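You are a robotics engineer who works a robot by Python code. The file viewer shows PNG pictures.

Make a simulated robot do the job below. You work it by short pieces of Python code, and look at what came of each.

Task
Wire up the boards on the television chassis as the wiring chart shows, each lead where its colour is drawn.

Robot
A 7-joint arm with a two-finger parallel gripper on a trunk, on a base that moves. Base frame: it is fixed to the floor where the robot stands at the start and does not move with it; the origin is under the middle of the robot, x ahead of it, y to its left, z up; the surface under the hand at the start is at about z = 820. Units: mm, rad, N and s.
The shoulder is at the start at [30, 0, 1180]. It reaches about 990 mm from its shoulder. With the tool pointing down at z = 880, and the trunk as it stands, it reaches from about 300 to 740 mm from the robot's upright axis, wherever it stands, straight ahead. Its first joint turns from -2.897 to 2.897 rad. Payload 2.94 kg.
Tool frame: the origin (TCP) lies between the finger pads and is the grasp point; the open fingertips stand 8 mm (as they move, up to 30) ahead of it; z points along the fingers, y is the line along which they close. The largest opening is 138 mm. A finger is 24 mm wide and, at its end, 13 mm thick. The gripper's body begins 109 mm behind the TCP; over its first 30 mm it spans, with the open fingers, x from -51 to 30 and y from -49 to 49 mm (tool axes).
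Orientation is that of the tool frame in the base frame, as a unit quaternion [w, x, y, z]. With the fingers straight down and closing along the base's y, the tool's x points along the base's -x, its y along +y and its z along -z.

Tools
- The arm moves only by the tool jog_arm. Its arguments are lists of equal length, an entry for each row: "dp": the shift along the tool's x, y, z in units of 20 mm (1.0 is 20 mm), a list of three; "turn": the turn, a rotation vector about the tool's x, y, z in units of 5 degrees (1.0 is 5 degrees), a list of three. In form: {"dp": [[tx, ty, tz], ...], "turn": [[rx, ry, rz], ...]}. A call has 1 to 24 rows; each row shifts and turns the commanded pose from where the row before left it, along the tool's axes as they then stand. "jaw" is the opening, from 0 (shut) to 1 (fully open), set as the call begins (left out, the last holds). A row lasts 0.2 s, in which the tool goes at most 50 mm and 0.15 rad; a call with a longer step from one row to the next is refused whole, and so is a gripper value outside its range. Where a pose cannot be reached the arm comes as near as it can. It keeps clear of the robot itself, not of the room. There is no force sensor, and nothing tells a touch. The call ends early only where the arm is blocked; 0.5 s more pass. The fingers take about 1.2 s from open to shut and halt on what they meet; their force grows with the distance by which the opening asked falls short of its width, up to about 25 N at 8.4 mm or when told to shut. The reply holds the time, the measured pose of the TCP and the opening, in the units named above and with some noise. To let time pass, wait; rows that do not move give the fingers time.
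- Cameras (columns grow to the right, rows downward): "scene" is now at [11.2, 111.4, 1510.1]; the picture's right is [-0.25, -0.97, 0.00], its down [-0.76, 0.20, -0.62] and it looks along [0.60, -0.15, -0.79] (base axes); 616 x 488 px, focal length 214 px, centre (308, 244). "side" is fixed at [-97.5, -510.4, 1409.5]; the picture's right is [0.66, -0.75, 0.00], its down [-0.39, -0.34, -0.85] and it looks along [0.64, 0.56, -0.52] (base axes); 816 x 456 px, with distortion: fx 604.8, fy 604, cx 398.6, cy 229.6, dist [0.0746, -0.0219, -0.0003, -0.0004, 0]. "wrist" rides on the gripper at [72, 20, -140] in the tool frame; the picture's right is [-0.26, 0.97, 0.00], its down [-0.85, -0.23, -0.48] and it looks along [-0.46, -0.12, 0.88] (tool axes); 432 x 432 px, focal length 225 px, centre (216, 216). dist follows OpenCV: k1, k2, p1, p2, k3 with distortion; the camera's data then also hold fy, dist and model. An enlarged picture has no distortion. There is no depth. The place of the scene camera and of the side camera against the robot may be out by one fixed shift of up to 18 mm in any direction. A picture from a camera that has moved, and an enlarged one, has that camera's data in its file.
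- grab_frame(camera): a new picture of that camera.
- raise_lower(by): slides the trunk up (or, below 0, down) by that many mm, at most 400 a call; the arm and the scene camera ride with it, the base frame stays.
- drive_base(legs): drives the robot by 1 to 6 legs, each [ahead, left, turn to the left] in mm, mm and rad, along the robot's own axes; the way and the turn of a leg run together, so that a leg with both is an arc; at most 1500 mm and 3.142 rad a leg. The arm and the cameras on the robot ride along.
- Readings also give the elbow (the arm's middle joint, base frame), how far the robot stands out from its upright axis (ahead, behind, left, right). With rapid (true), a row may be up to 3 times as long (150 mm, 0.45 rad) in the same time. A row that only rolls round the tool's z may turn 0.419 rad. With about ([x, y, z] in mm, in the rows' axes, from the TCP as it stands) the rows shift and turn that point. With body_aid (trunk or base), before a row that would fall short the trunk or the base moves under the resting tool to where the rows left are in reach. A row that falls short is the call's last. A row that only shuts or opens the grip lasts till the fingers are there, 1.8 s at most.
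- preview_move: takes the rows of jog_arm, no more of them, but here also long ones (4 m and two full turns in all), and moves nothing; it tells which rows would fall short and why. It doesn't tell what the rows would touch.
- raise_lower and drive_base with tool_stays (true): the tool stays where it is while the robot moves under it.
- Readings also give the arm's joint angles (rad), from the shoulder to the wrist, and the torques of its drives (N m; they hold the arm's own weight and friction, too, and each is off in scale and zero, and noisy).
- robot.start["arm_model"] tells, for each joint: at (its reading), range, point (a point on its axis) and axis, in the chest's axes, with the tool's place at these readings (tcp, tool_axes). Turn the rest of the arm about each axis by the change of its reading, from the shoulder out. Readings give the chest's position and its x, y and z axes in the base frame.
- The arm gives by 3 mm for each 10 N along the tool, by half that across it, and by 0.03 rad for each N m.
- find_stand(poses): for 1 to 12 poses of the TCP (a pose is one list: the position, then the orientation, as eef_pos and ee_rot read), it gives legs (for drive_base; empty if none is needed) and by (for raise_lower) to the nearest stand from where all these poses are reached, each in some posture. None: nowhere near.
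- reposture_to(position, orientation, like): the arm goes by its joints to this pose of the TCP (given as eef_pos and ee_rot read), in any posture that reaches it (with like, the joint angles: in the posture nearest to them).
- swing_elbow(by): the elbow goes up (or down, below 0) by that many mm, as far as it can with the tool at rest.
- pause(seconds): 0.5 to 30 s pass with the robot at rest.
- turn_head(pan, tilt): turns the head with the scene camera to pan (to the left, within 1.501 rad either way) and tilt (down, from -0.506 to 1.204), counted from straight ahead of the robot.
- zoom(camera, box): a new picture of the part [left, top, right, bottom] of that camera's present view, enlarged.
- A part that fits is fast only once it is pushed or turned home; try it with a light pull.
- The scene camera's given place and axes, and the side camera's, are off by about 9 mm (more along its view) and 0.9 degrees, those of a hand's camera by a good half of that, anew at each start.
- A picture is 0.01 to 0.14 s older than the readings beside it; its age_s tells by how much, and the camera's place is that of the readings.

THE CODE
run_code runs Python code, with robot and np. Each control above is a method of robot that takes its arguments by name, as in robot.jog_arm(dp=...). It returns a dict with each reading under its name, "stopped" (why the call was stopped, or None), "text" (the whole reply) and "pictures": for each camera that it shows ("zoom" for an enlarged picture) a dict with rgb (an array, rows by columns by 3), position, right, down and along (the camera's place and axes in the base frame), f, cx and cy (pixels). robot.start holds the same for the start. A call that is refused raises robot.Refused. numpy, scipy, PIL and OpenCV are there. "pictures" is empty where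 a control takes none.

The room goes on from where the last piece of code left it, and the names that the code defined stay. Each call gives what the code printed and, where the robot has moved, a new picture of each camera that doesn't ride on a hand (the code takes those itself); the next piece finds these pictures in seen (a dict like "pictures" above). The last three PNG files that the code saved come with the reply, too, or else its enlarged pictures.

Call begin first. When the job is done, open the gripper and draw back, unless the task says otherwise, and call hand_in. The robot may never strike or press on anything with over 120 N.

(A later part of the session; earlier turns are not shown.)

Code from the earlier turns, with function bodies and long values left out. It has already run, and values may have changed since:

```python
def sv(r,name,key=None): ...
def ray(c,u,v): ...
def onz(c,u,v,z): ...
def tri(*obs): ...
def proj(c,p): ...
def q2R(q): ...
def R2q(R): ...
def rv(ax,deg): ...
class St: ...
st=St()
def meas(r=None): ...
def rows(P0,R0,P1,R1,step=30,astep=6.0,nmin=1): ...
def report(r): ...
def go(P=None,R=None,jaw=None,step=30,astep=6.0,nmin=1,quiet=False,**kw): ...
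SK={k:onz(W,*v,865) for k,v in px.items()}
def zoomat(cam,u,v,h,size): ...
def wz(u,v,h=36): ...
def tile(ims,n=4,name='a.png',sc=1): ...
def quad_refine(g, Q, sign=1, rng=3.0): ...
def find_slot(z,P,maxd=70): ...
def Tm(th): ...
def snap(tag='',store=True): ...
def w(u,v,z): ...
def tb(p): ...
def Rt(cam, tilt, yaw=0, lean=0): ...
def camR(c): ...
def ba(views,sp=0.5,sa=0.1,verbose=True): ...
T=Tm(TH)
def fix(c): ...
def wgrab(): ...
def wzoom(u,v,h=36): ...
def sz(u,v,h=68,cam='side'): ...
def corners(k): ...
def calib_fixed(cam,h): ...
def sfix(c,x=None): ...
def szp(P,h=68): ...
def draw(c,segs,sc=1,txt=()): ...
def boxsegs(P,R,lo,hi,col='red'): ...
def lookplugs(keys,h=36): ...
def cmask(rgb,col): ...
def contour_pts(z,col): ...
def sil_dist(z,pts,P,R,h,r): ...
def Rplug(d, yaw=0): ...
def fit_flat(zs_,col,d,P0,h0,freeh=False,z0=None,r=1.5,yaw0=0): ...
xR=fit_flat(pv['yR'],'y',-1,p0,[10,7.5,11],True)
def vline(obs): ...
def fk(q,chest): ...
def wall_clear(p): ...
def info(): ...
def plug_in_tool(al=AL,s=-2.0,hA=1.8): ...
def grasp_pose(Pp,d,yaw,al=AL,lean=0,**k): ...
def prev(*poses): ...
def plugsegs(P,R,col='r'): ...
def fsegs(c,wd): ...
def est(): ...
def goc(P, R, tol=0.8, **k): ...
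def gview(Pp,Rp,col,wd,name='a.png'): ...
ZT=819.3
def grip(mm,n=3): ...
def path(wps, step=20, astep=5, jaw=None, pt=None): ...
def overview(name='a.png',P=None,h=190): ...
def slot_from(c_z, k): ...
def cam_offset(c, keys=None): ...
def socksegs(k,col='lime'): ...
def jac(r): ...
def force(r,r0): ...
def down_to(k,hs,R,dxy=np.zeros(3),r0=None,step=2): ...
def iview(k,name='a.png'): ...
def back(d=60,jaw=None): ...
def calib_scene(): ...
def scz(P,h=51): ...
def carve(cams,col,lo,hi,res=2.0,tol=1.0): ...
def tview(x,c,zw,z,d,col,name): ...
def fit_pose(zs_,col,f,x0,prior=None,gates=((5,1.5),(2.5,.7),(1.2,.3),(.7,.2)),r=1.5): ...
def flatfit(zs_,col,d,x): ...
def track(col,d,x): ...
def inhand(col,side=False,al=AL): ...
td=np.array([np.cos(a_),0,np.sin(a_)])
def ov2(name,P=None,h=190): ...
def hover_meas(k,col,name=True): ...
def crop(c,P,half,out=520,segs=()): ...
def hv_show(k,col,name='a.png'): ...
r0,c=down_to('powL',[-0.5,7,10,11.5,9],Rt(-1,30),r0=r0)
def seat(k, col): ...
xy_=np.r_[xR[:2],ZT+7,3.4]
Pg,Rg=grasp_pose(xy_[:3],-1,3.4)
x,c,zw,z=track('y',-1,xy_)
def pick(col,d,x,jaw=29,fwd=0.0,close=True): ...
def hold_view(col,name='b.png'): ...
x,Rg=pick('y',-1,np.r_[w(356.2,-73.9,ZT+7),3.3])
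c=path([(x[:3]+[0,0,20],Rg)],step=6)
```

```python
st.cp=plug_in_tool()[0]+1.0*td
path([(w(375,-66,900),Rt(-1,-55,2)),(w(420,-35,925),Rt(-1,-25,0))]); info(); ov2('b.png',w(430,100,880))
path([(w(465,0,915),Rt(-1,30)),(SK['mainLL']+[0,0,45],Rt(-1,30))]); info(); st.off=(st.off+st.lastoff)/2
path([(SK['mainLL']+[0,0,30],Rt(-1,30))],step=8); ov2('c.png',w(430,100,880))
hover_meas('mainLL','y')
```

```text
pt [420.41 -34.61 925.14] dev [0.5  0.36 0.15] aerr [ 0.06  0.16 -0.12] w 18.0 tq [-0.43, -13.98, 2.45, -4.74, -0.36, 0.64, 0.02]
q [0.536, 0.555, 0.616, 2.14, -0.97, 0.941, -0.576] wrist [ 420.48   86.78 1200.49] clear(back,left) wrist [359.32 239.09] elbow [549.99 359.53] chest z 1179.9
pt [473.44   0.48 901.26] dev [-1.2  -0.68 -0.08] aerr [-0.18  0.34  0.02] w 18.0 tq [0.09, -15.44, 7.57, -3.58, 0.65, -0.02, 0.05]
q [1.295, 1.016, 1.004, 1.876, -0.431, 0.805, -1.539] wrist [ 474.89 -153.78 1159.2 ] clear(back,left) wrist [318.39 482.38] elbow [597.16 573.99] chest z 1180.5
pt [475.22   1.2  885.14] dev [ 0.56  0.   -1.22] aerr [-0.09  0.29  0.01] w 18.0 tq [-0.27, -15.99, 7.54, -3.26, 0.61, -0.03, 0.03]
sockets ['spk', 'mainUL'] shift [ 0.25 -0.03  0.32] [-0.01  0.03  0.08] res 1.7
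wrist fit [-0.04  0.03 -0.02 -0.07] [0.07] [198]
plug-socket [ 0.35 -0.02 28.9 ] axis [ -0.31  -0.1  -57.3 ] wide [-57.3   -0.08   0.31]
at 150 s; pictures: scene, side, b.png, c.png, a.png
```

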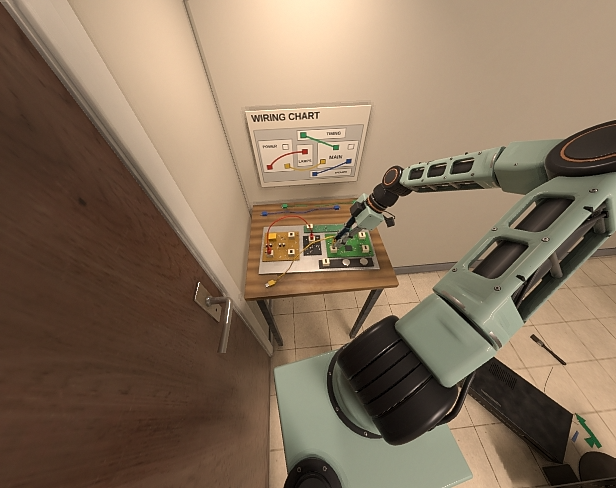

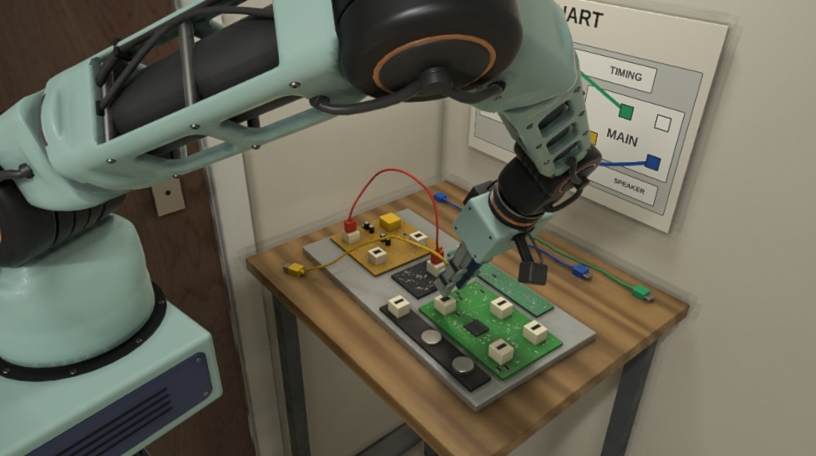

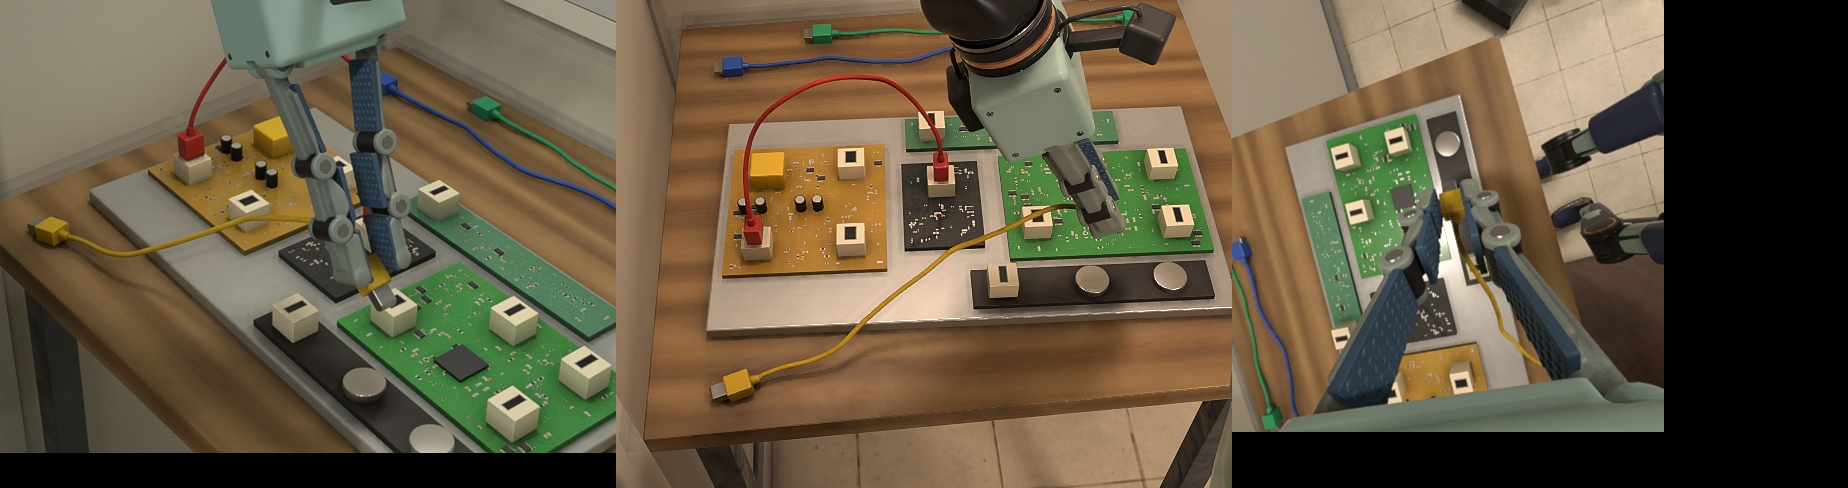

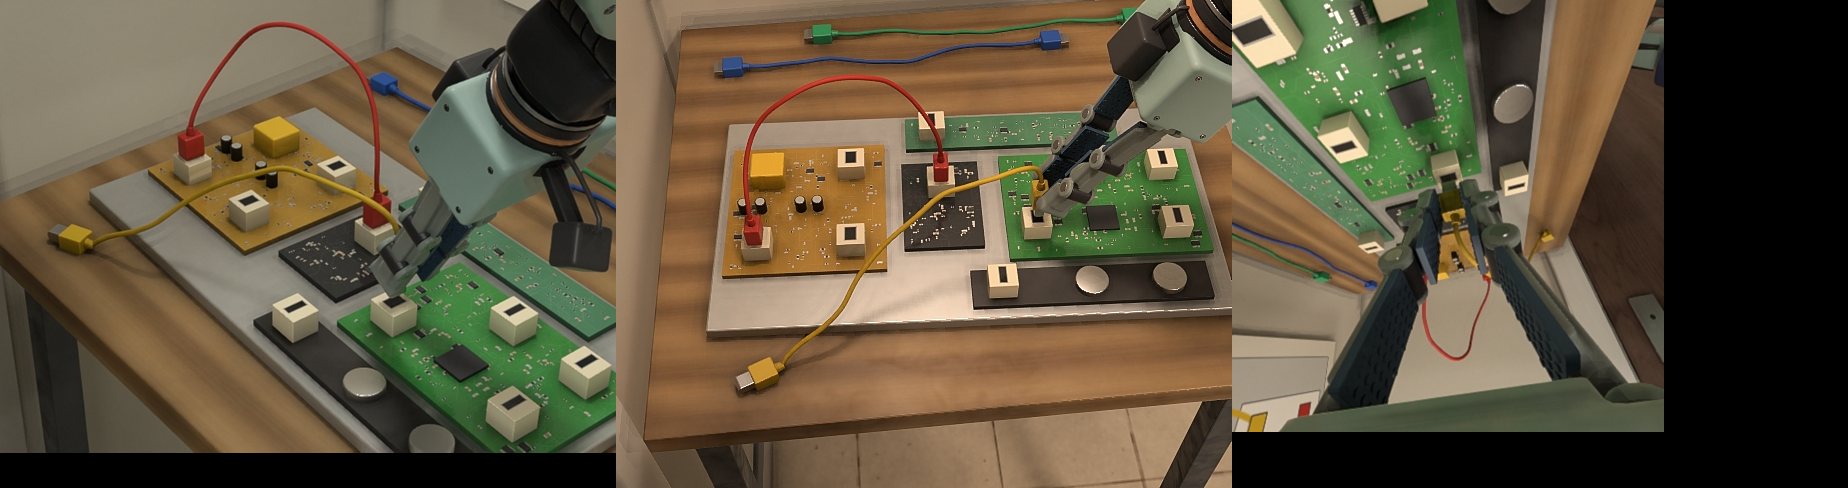

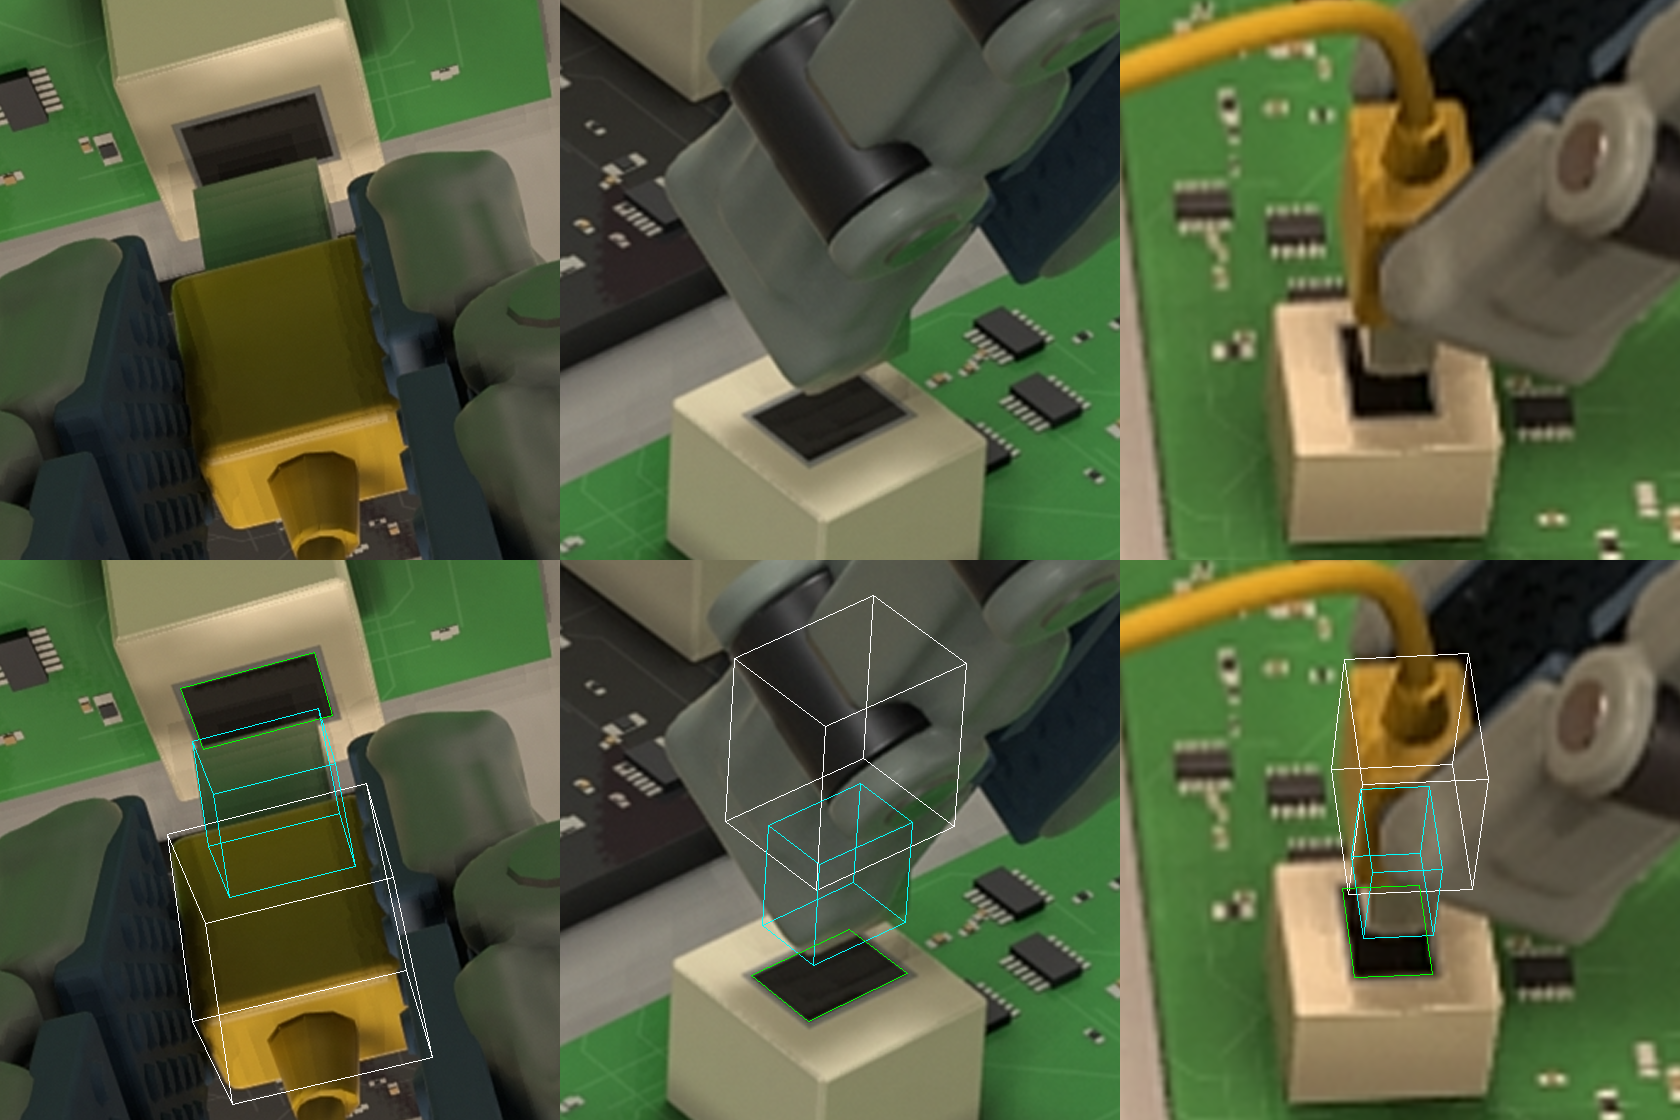

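```python
r0,c=down_to('mainLL',[26,22,18,15],Rt(-1,30)); iview('mainLL','a.png')
hnow=((c['Pt']+meas()[0])/2+c['Rt']@st.cp-SK['mainLL'])[2]
if hnow<19:
    r0,c=down_to('mainLL',[11,8,6,4,2],Rt(-1,30),r0=r0); iview('mainLL','b.png')
```

```text
h 26 pt [475.14   1.32 882.63] dev [0.48 0.17 0.31] aerr [-0.21  0.2   0.08] w 18.0 tq [-0.38, -15.15, 7.33, -3.52, 0.63, -0.04, 0.02]
     above socket [ 0.37  0.09 26.24] F [0. 0. 0.]
h 22 pt [474.25   1.87 878.95] dev [-0.38  0.7   0.61] aerr [-0.15  0.33  0.04] w 18.0 tq [-0.54, -14.97, 7.34, -3.36, 0.61, -0.05, 0.03]
     above socket [-0.52  0.64 22.56] F [-0.03 -0.34  0.53]
h 18 pt [475.04   1.8  875.26] dev [0.4  0.58 0.89] aerr [-0.04  0.32  0.02] w 18.0 tq [-0.07, -14.56, 6.33, -3.42, 0.3, 0.01, -0.03]
     above socket [ 0.27  0.57 18.88] F [0.14 0.48 2.37]
h 15 pt [474.68   2.33 872.71] dev [0.01 1.04 1.27] aerr [0.15 0.23 0.05] w 18.0 tq [0.18, -14.39, 6.31, -3.09, 0.23, 0.05, -0.03]
     above socket [-0.09  1.1  16.32] F [0.38 0.31 2.91]
h 11 pt [474.69   0.98 870.33] dev [ 0.02 -0.39  2.82] aerr [0.37 0.23 0.03] w 18.0 tq [0.14, -13.14, 4.26, -2.94, -0.38, -0.05, -0.04]
     above socket [-0.08 -0.25 13.94] F [0.   0.46 8.65]
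h 8 pt [475.29   1.77 867.77] dev [0.62 0.4  3.26] aerr [0.36 0.22 0.03] w 18.0 tq [-0.85, -14.04, 4.75, -2.42, -0.21, -0.37, 0.05]
     above socket [ 0.52  0.54 11.38] F [-0.79 -1.3   9.48]
h 6 pt [475.64   1.57 866.91] dev [0.95 0.22 4.41] aerr [ 0.32  0.23 -0.02] w 18.0 tq [0.27, -13.43, 4.65, -3.23, -0.38, -0.2, -0.02]
     above socket [ 0.87  0.34 10.52] F [-0.47  0.61  8.07]
h 4 pt [475.63   1.61 866.85] dev [0.91 0.24 6.34] aerr [ 0.37  0.17 -0.03] w 18.0 tq [-0.46, -11.57, 3.12, -2.5, -0.66, -0.37, -0.03]
     above socket [ 0.86  0.38 10.46] F [-1.03 -1.13 14.16]
h 2 pt [475.3    1.7  866.84] dev [0.67 0.29 8.3 ] aerr [0.47 0.2  0.17] w 18.0 tq [-1.15, -11.01, 2.23, -2.39, -0.89, -0.45, -0.04]
     above socket [ 0.53  0.47 10.45] F [-1.38 -1.62 17.16]
at 155 s; pictures: scene, side, a.png, b.png
```

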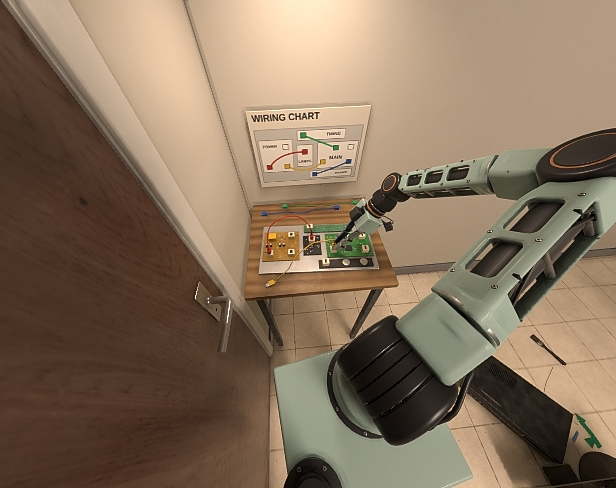

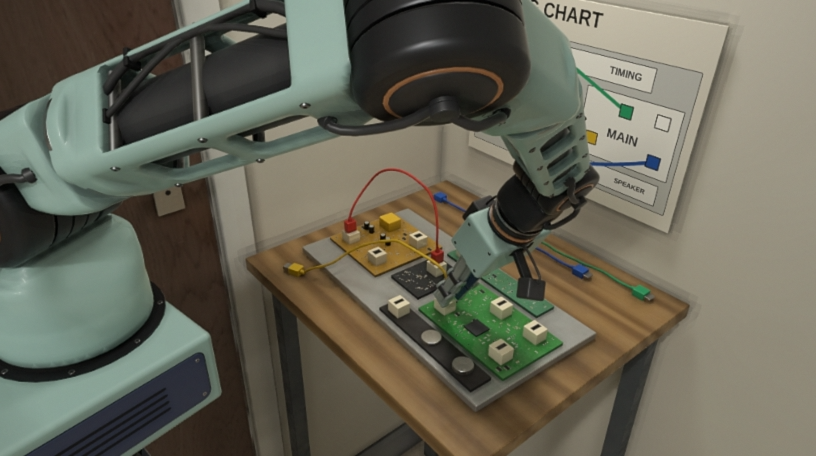

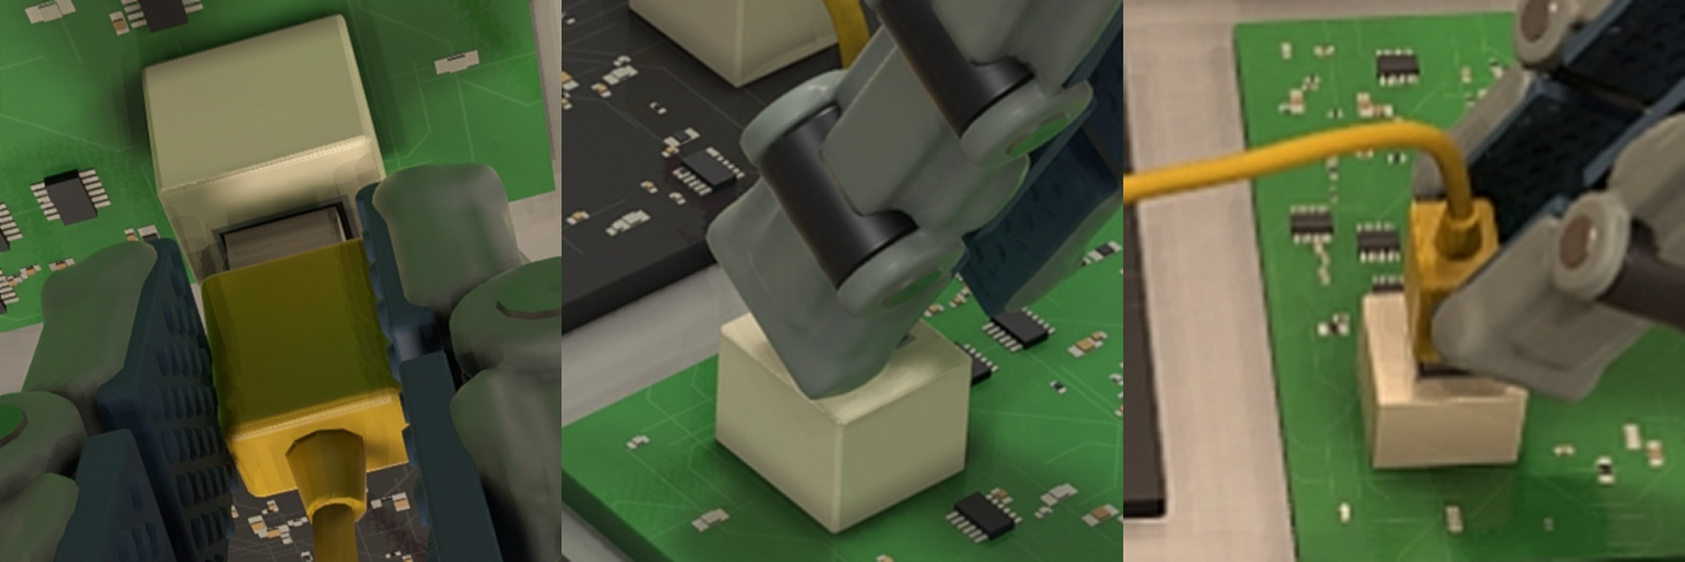

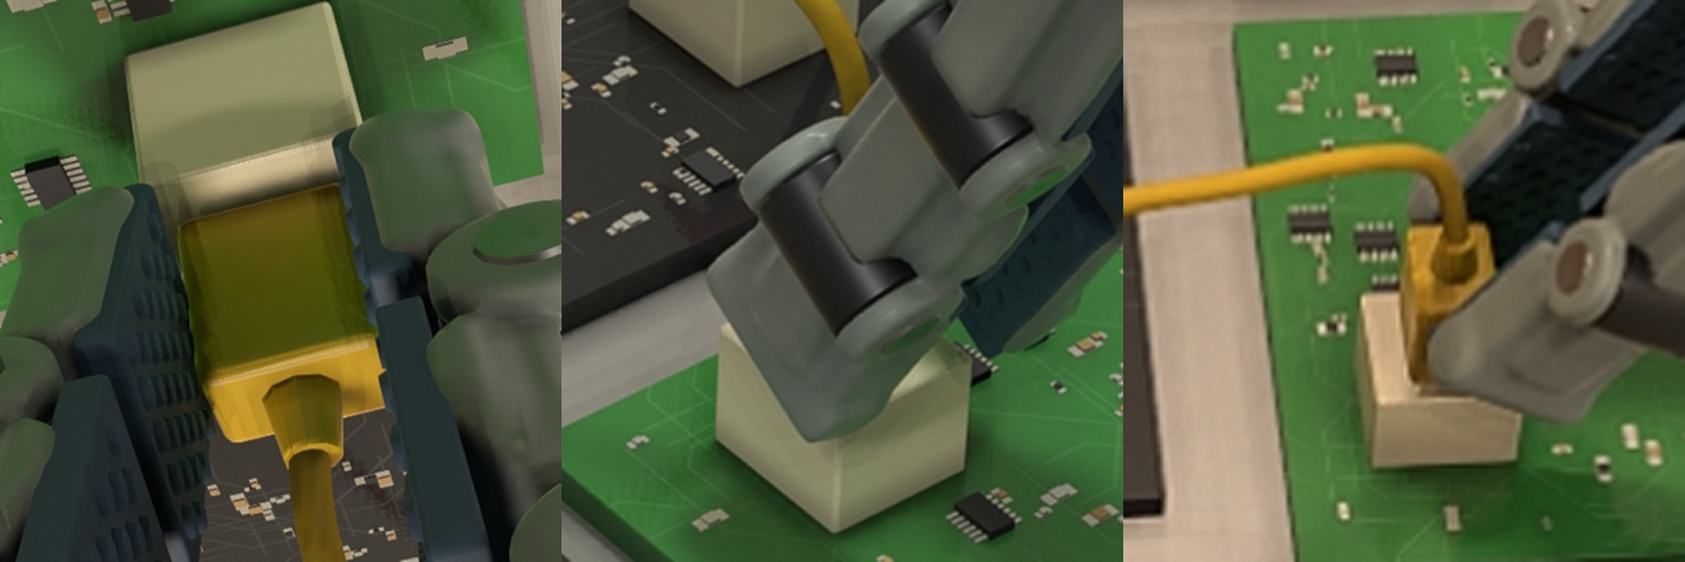

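```python
r0,c=down_to('mainLL',[8,11.8,10],Rt(-1,30),r0=r0)
grip(28,4); back(90)
path([(w(420,-20,1020),Rt(-1,0))])
im=seat('mainLL','y')
go(w(400,40,1040),Rt(-1,0,-90)); go(w(370,130,1000),Rt(1,15,15)); info()
c=wgrab(); p0=w(348,238,ZT+7)
zw=wzoom(*proj(c,p0)); z=szp(p0)
x=flatfit([zw,z],'y',1,np.r_[p0,28]) 
tile([c['rgb'],draw(zw,plugsegs(x[:3],Rplug(1,x[3]),'y')),draw(z,plugsegs(x[:3],Rplug(1,x[3]),'y'))[10:442,192:624],im],4,'a.png')
```

```text
h 8 pt [475.42   1.63 866.52] dev [0.72 0.29 2.04] aerr [ 0.29  0.23 -0.05] w 18.0 tq [-0.82, -15.06, 5.96, -2.8, 0.15, -0.3, 0.07]
     above socket [ 0.65  0.4  10.13] F [-0.59 -0.91  5.41]
h 11.8 pt [475.57   1.62 866.47] dev [ 0.89  0.47 -1.65] aerr [-0.21  0.26 -0.05] w 18.0 tq [-1.07, -16.77, 9.68, -2.95, 1.37, 0.0, 0.04]
     above socket [ 0.8   0.39 10.08] F [ 0.43 -1.61 -5.18]
h 10 pt [475.54   1.66 866.56] dev [0.88 0.53 0.26] aerr [-0.25  0.27  0.02] w 18.0 tq [-0.68, -15.28, 8.66, -3.32, 1.13, -0.03, -0.03]
     above socket [ 0.77  0.43 10.17] F [ 0.1  -1.12 -2.79]
width 28.0 None
pt [475.02 -43.34 944.76] dev [0.36 0.28 0.29] aerr [0.38 0.28 0.01] w 28.0 tq [0.54, -15.5, 7.78, -4.2, 0.88, 0.2, -0.03]
pt [ 420.18  -21.28 1019.56] dev [ 0.09 -1.3  -0.45] aerr [ 0.04 -0.12 -0.36] w 28.0 tq [-0.41, -8.95, 3.19, -7.09, 0.07, 0.14, -0.06]
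mainLL centre above socket 10.47 [-0.13  0.13] [0.16] [144]
t 164.6 p [ 400.5  -44.8 1042. ] err [1.15 1.25 2.  ] aerr [-0.11  0.01 -0.45] w 28.0 stop None
t 167.7 p [ 390.5   48.4 1001.6] err [1.31 0.13 1.6 ] aerr [ 0.27  0.31 -0.06] w 28.0 stop None
q [0.637, 0.312, 0.642, 2.224, 0.126, 0.693, 1.412] wrist [ 390.76   62.79 1263.44] clear(back,left) wrist [390.38 261.6 ] elbow [624.68 343.28] chest z 1179.3
plug [351.31 230.72 826.3 ] yaw 24.9 [0.16, 0.32] [222, 137]
at 168 s; pictures: scene, side, a.png
```

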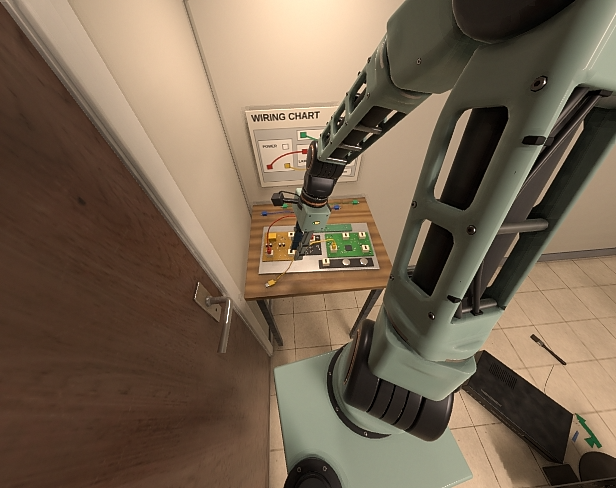

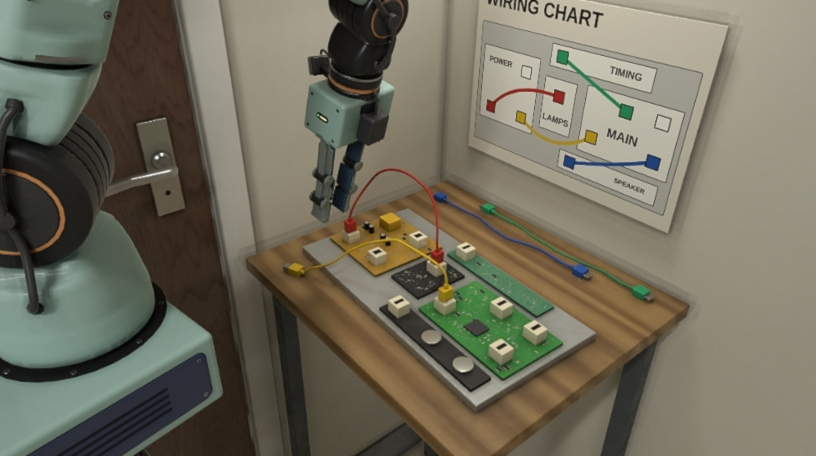

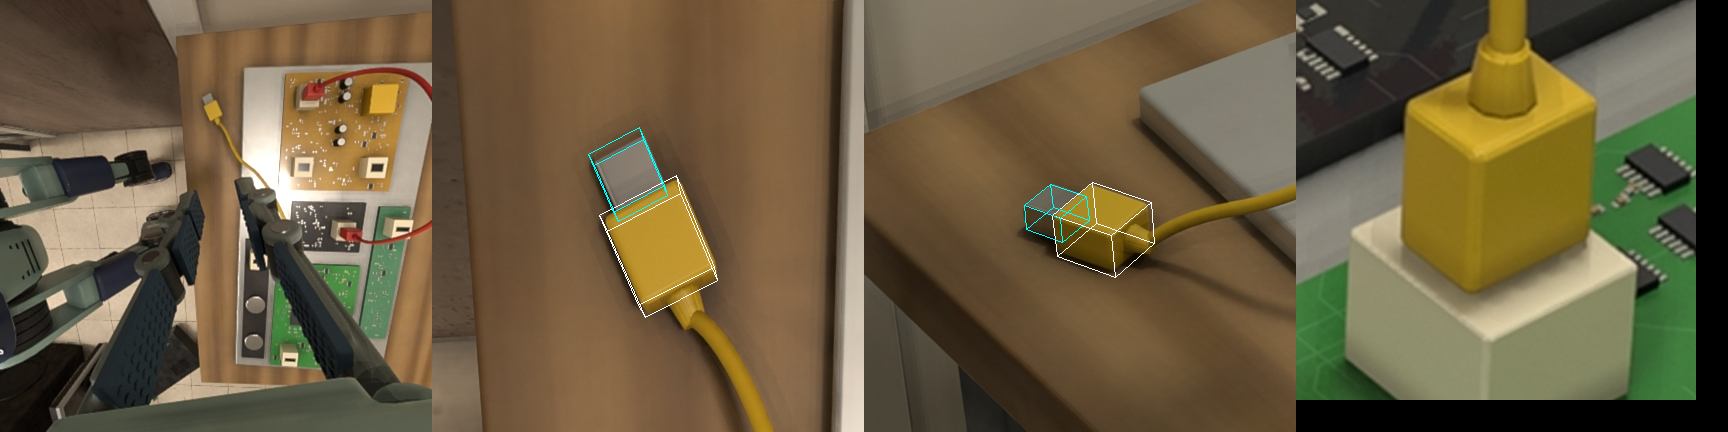

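```python
xy_=x.copy()
cab=carve([szp(w(420,120,880),120),scz(w(420,120,880))],'y',[330,-10,835],[490,240,960],2,1.2)
q=(cab@T.T-x[:3])@Rplug(1,x[3])
for s0 in range(-270,-10,20):
    m=q[(q[:,2]>=s0)&(q[:,2]<s0+20)]
    if len(m): print(s0,len(m),'lat',np.percentile(m[:,0],[10,50,90]),'h',np.percentile(7-m[:,1],[10,50,90]))
Pg,Rg=grasp_pose(x[:3],1,x[3])
prev((Pg+[0,0,90],Rg),(Pg,Rg))
go(w(362,190,970),Rt(1,45,22),jaw=29/138); info()
c=goc(Pg+[0,0,60],Rg); info()
x,c,zw,z=track('y',1,x); tview(x,c,zw,z,1,'y','a.png'); ov2('b.png',w(420,130,880))
```

```text
-270 1569 lat [ 5.99 15.77 24.84] h [35.7 51.7 75.7]
-250 1062 lat [-14.48  11.5   31.45] h [ 75.7  99.7 125.7]
-230 1745 lat [-42.53 -24.39  22.07] h [ 95.7 121.7 137.7]
-210 1361 lat [-3.78 21.35 43.57] h [ 75.7 101.7 133.7]
-190 1563 lat [ 1.98 25.18 48.37] h [ 70.1 103.7 133.7]
-170 571 lat [ 1.6  13.19 32.89] h [ 87.7 121.7 137.7]
-150 34 lat [-3.78  9.89 80.49] h [ 20.3 115.7 137.1]
-130 1090 lat [75.07 88.61 96.58] h [45.7 75.7 93.7]
-110 4847 lat [29.85 77.6  99.95] h [27.7 57.7 83.7]
-90 3635 lat [ 14.5   84.08 107.99] h [25.7 49.7 75.7]
-70 1060 lat [  8.28  65.62 119.46] h [19.5 35.7 55.7]
-50 1152 lat [ 5.83 73.85 88.95] h [17.7 27.7 49.7]
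-30 333 lat [-14.51  -4.73  70.81] h [15.7 23.7 37.7]
3 every row is in reach
t 169.3 p [395.5 110.5 972.4] err [1.35 1.9  2.4 ] aerr [ 0.32 -0.11  0.15] w 28.0 stop None
q [0.871, 0.752, 0.806, 2.119, 0.332, 0.757, 0.976] wrist [ 435.76   12.1  1164.3 ] clear(back,left) wrist [348.23 314.54] elbow [539.77 452.5 ] chest z 1179.2
at [362.07 211.93 904.95] err [ 1.77  0.58 -0.61] off [0.66 1.29 1.12] aerr [ 0.21  0.23 -0.03] w 28.0 stop None
q [0.85, 1.134, 0.738, 1.951, 0.309, 0.824, 0.806] wrist [ 462.16   -2.44 1040.64] clear(back,left) wrist [322.64 330.4 ] elbow [480.7 495.9] chest z 1179.2
plug [352.61 230.54 826.3 ] yaw 24.5 [0.08] [416]
at 170 s; pictures: scene, side, a.png, b.png
```

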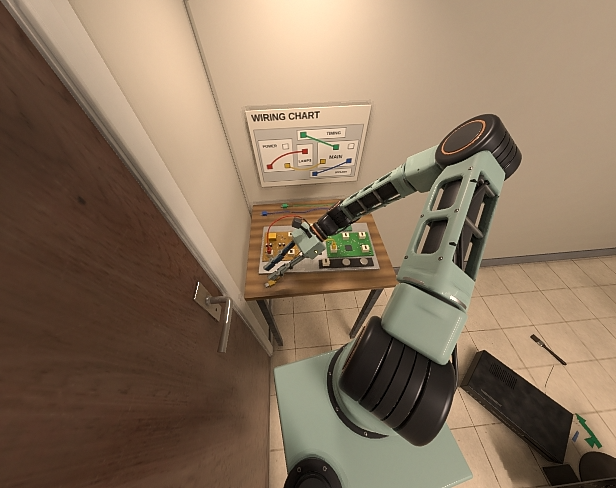

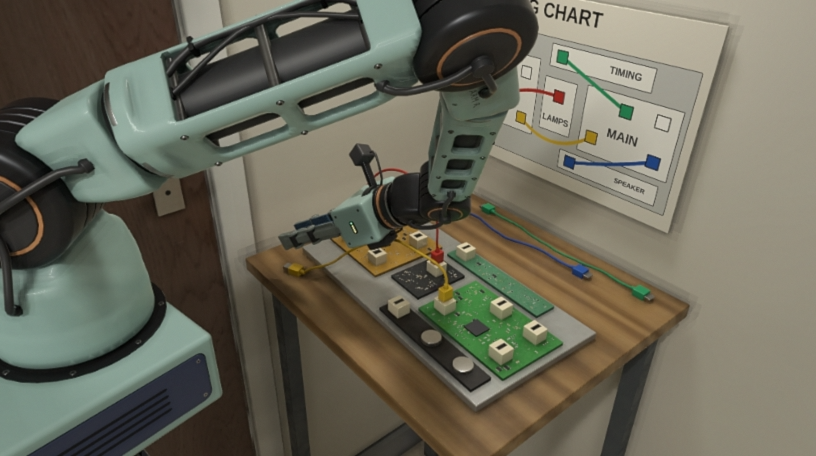

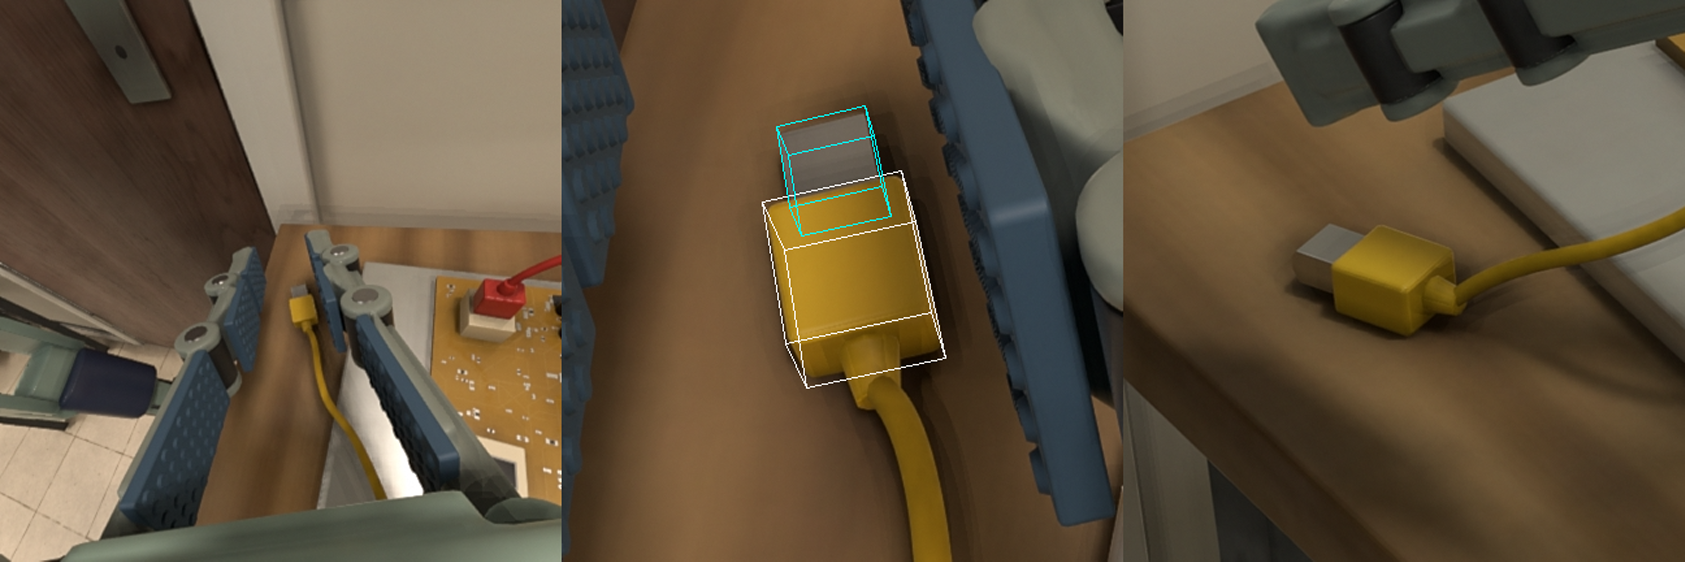

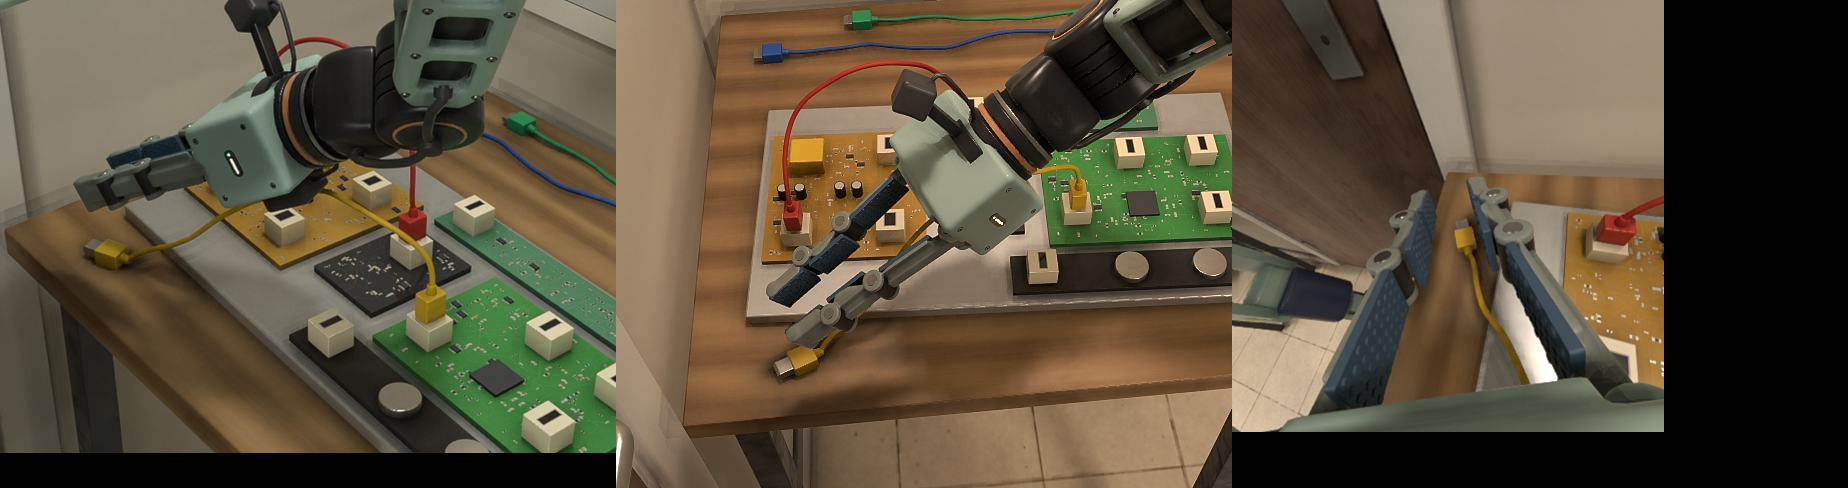

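```python
for i,h in enumerate([45,32,20,10]):
    Pg,Rg=grasp_pose(x[:3],1,x[3]-4)
    c=goc(Pg+[0,0,h],Rg,step=5)
    x,c,zw,z=track('y',1,x)
    if h==32: tview(x,c,zw,z,1,'y','a.png')
tview(x,c,zw,z,1,'y','b.png'); ov2('c.png',w(420,130,880))
```

```text
at [360.91 210.35 892.2 ] err [ 0.82 -0.18  1.64] off [1.07 1.19 1.94] aerr [ 0.31  0.47 -0.26] w 28.0 stop None
plug [352.44 231.54 826.3 ] yaw 24.3 [0.17] [437]
at [358.82 211.96 877.78] err [-1.02  0.46  0.22] off [0.56 1.42 2.05] aerr [0.3  0.44 0.01] w 28.0 stop None
plug [351.09 231.02 826.3 ] yaw 24.3 [0.1] [459]
at [358.23 210.46 866.2 ] err [-0.28 -0.53  0.64] off [0.42 1.16 2.37] aerr [0.32 0.43 0.03] w 28.0 stop None
plug [347.71 236.71 826.3 ] yaw 21.3 [0.14] [425]
at [353.21 216.37 855.37] err [-0.86  0.05 -0.19] off [-0.01  1.18  2.28] aerr [0.31 0.4  0.22] w 28.0 stop None
plug [344.46 244.31 826.3 ] yaw 17.7 [0.07] [389]
at 174 s; pictures: scene, side, a.png, b.png, c.png
```

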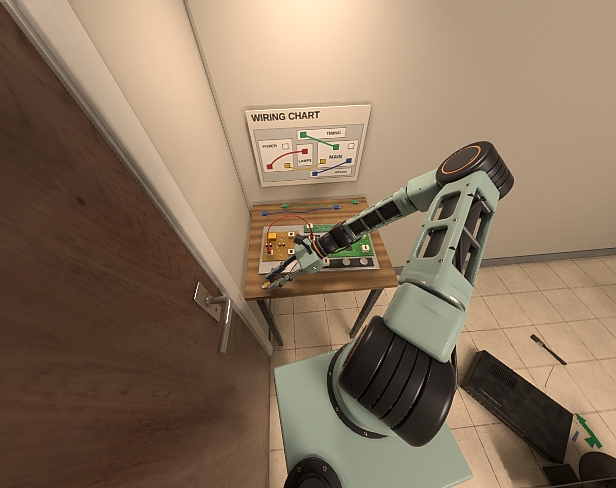

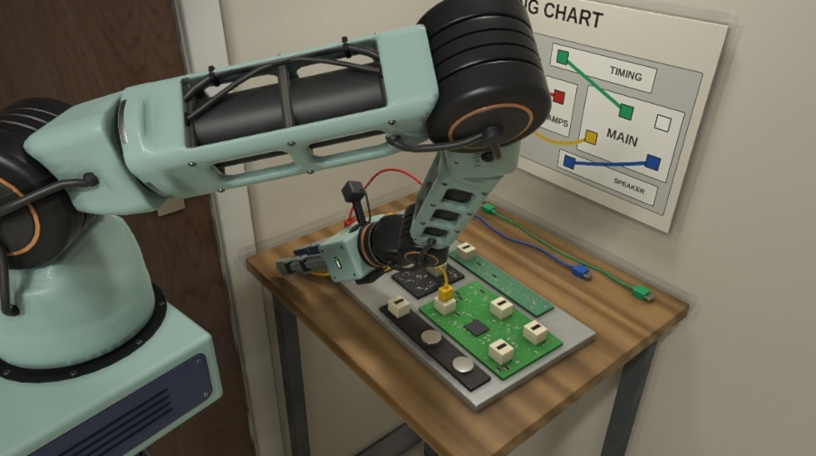

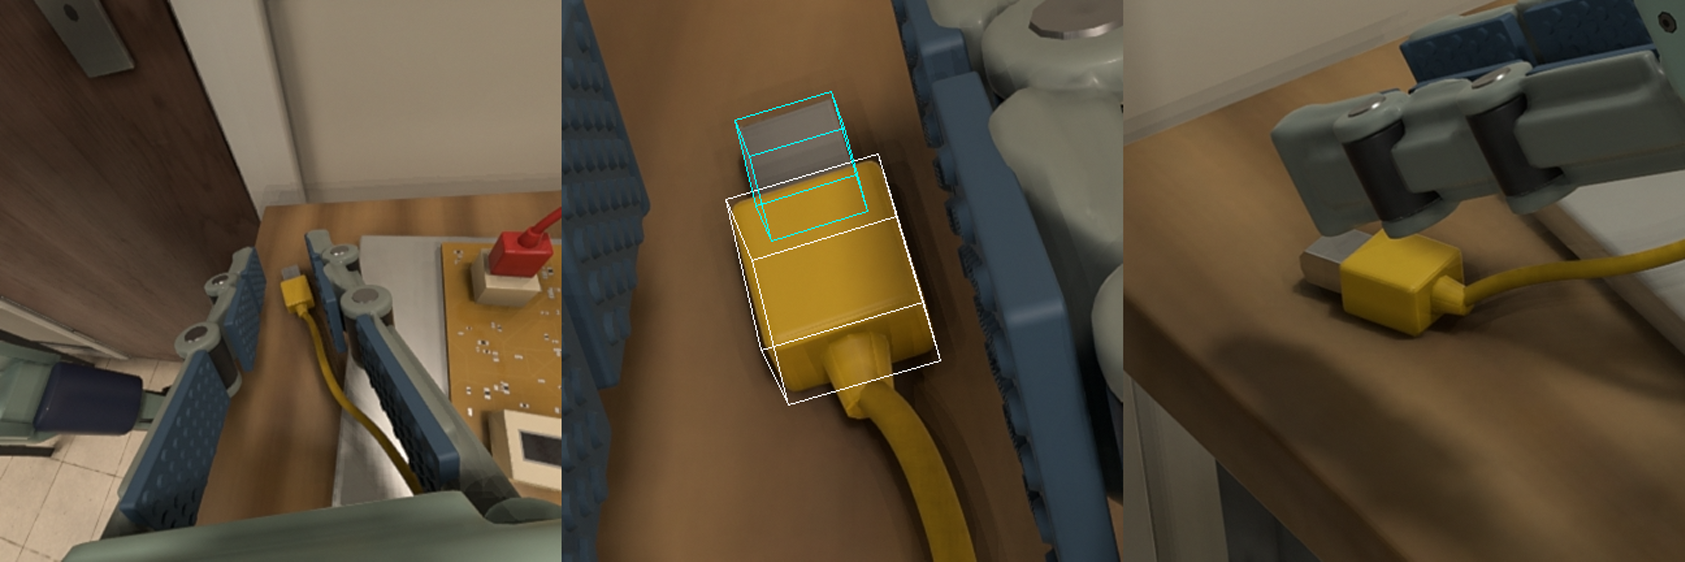

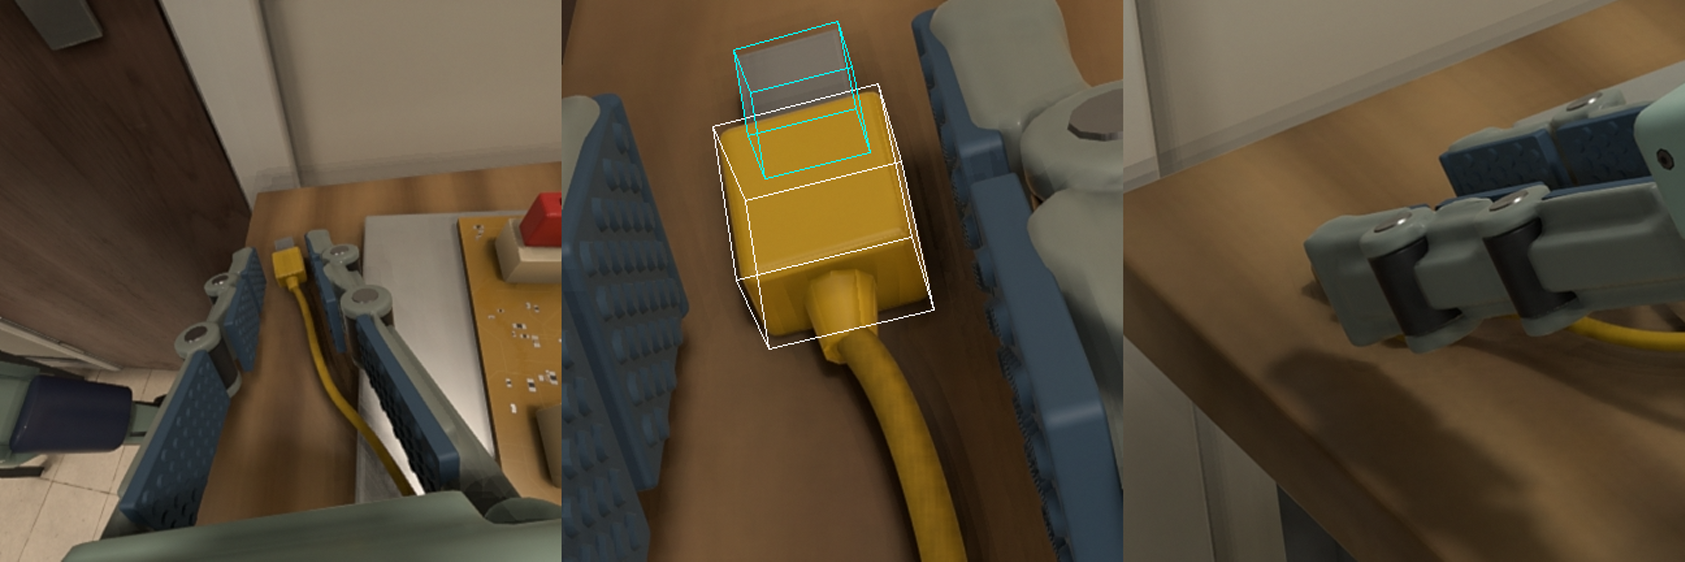

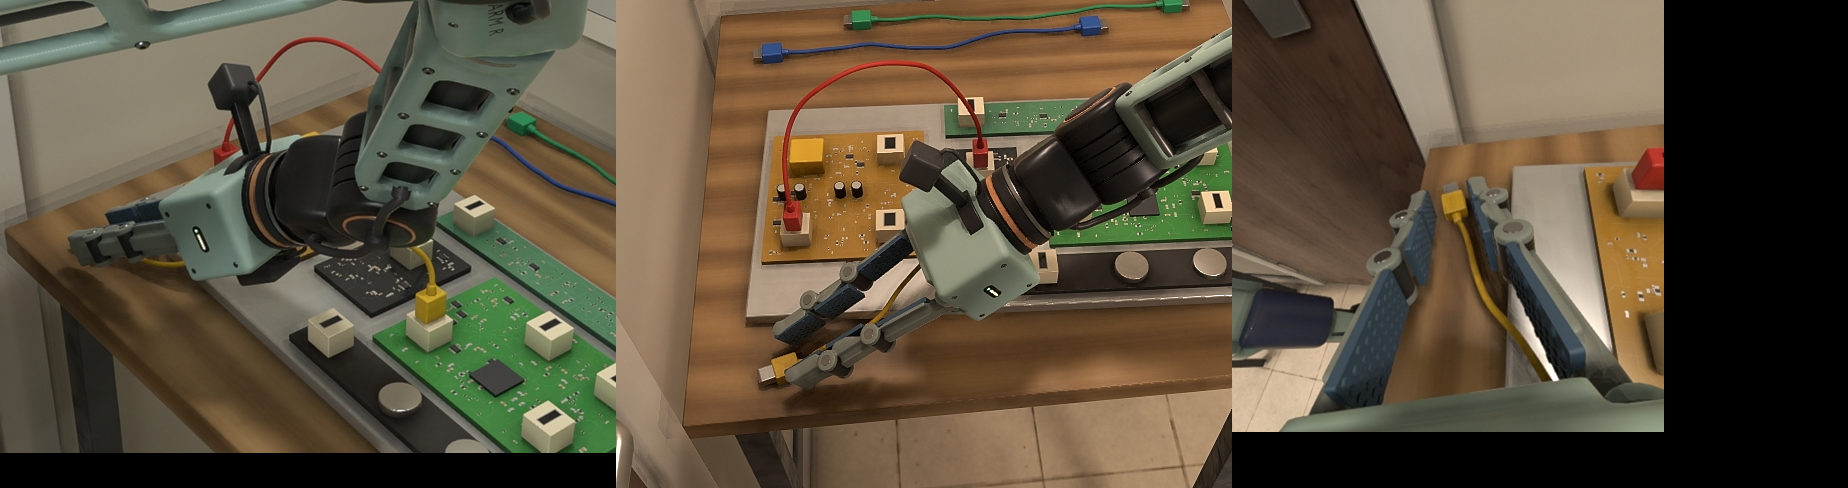

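```python
for i,h in enumerate([5,1.5,0,0]):
    Pg,Rg=grasp_pose(x[:3],1,x[3]-1.5,s=-2.0)
    c=goc(Pg+[0,0,h],Rg,step=4)
    x,c,zw,z=track('y',1,x); print('   in tool',c['Rt'].T@(x[:3]-c['Pt']),st.last['joint torques'])
tview(x,c,zw,z,1,'y','a.png')
```

```text
at [350.41 223.67 850.67] err [-0.   -0.13  0.11] off [-0.01  1.12  2.33] aerr [ 0.33  0.36 -0.2 ] w 28.0 stop None
plug [344.33 244.55 826.3 ] yaw 17.5 [0.07] [389]
   in tool [-10.81  -0.14  30.06] [0.35, -14.16, 7.41, 0.27, 0.71, 1.13, -0.04]
at [350.71 223.92 847.42] err [ 0.51 -0.09  0.36] off [0.24 1.08 2.51] aerr [0.3  0.28 0.09] w 28.0 stop None
plug [344.  244.1 826.3] yaw 17.7 [0.07] [345]
   in tool [-8.47 -0.91 29.68] [-0.43, -14.54, 6.79, -0.02, 0.62, 1.26, 0.04]
at [351.5  223.5  844.35] err [ 1.55 -0.08 -1.21] off [1.02 1.04 1.91] aerr [ 0.27  0.3  -0.11] w 28.0 stop None
plug [344.83 243.54 826.3 ] yaw 18.1 [0.05] [312]
   in tool [-5.14 -0.35 26.76] [0.37, -14.11, 6.94, 0.06, 0.58, 1.25, -0.04]
at [351.69 222.91 844.82] err [ 0.76 -0.16 -0.73] off [1.4  0.96 1.54] aerr [ 0.21  0.33 -0.09] w 28.0 stop None
plug [344.3  243.11 826.3 ] yaw 17.9 [0.06] [351]
   in tool [-5.55 -0.62 28.12] [-0.33, -14.97, 6.77, -0.04, 0.55, 1.28, 0.04]
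at 177 s; pictures: scene, side, a.png
```

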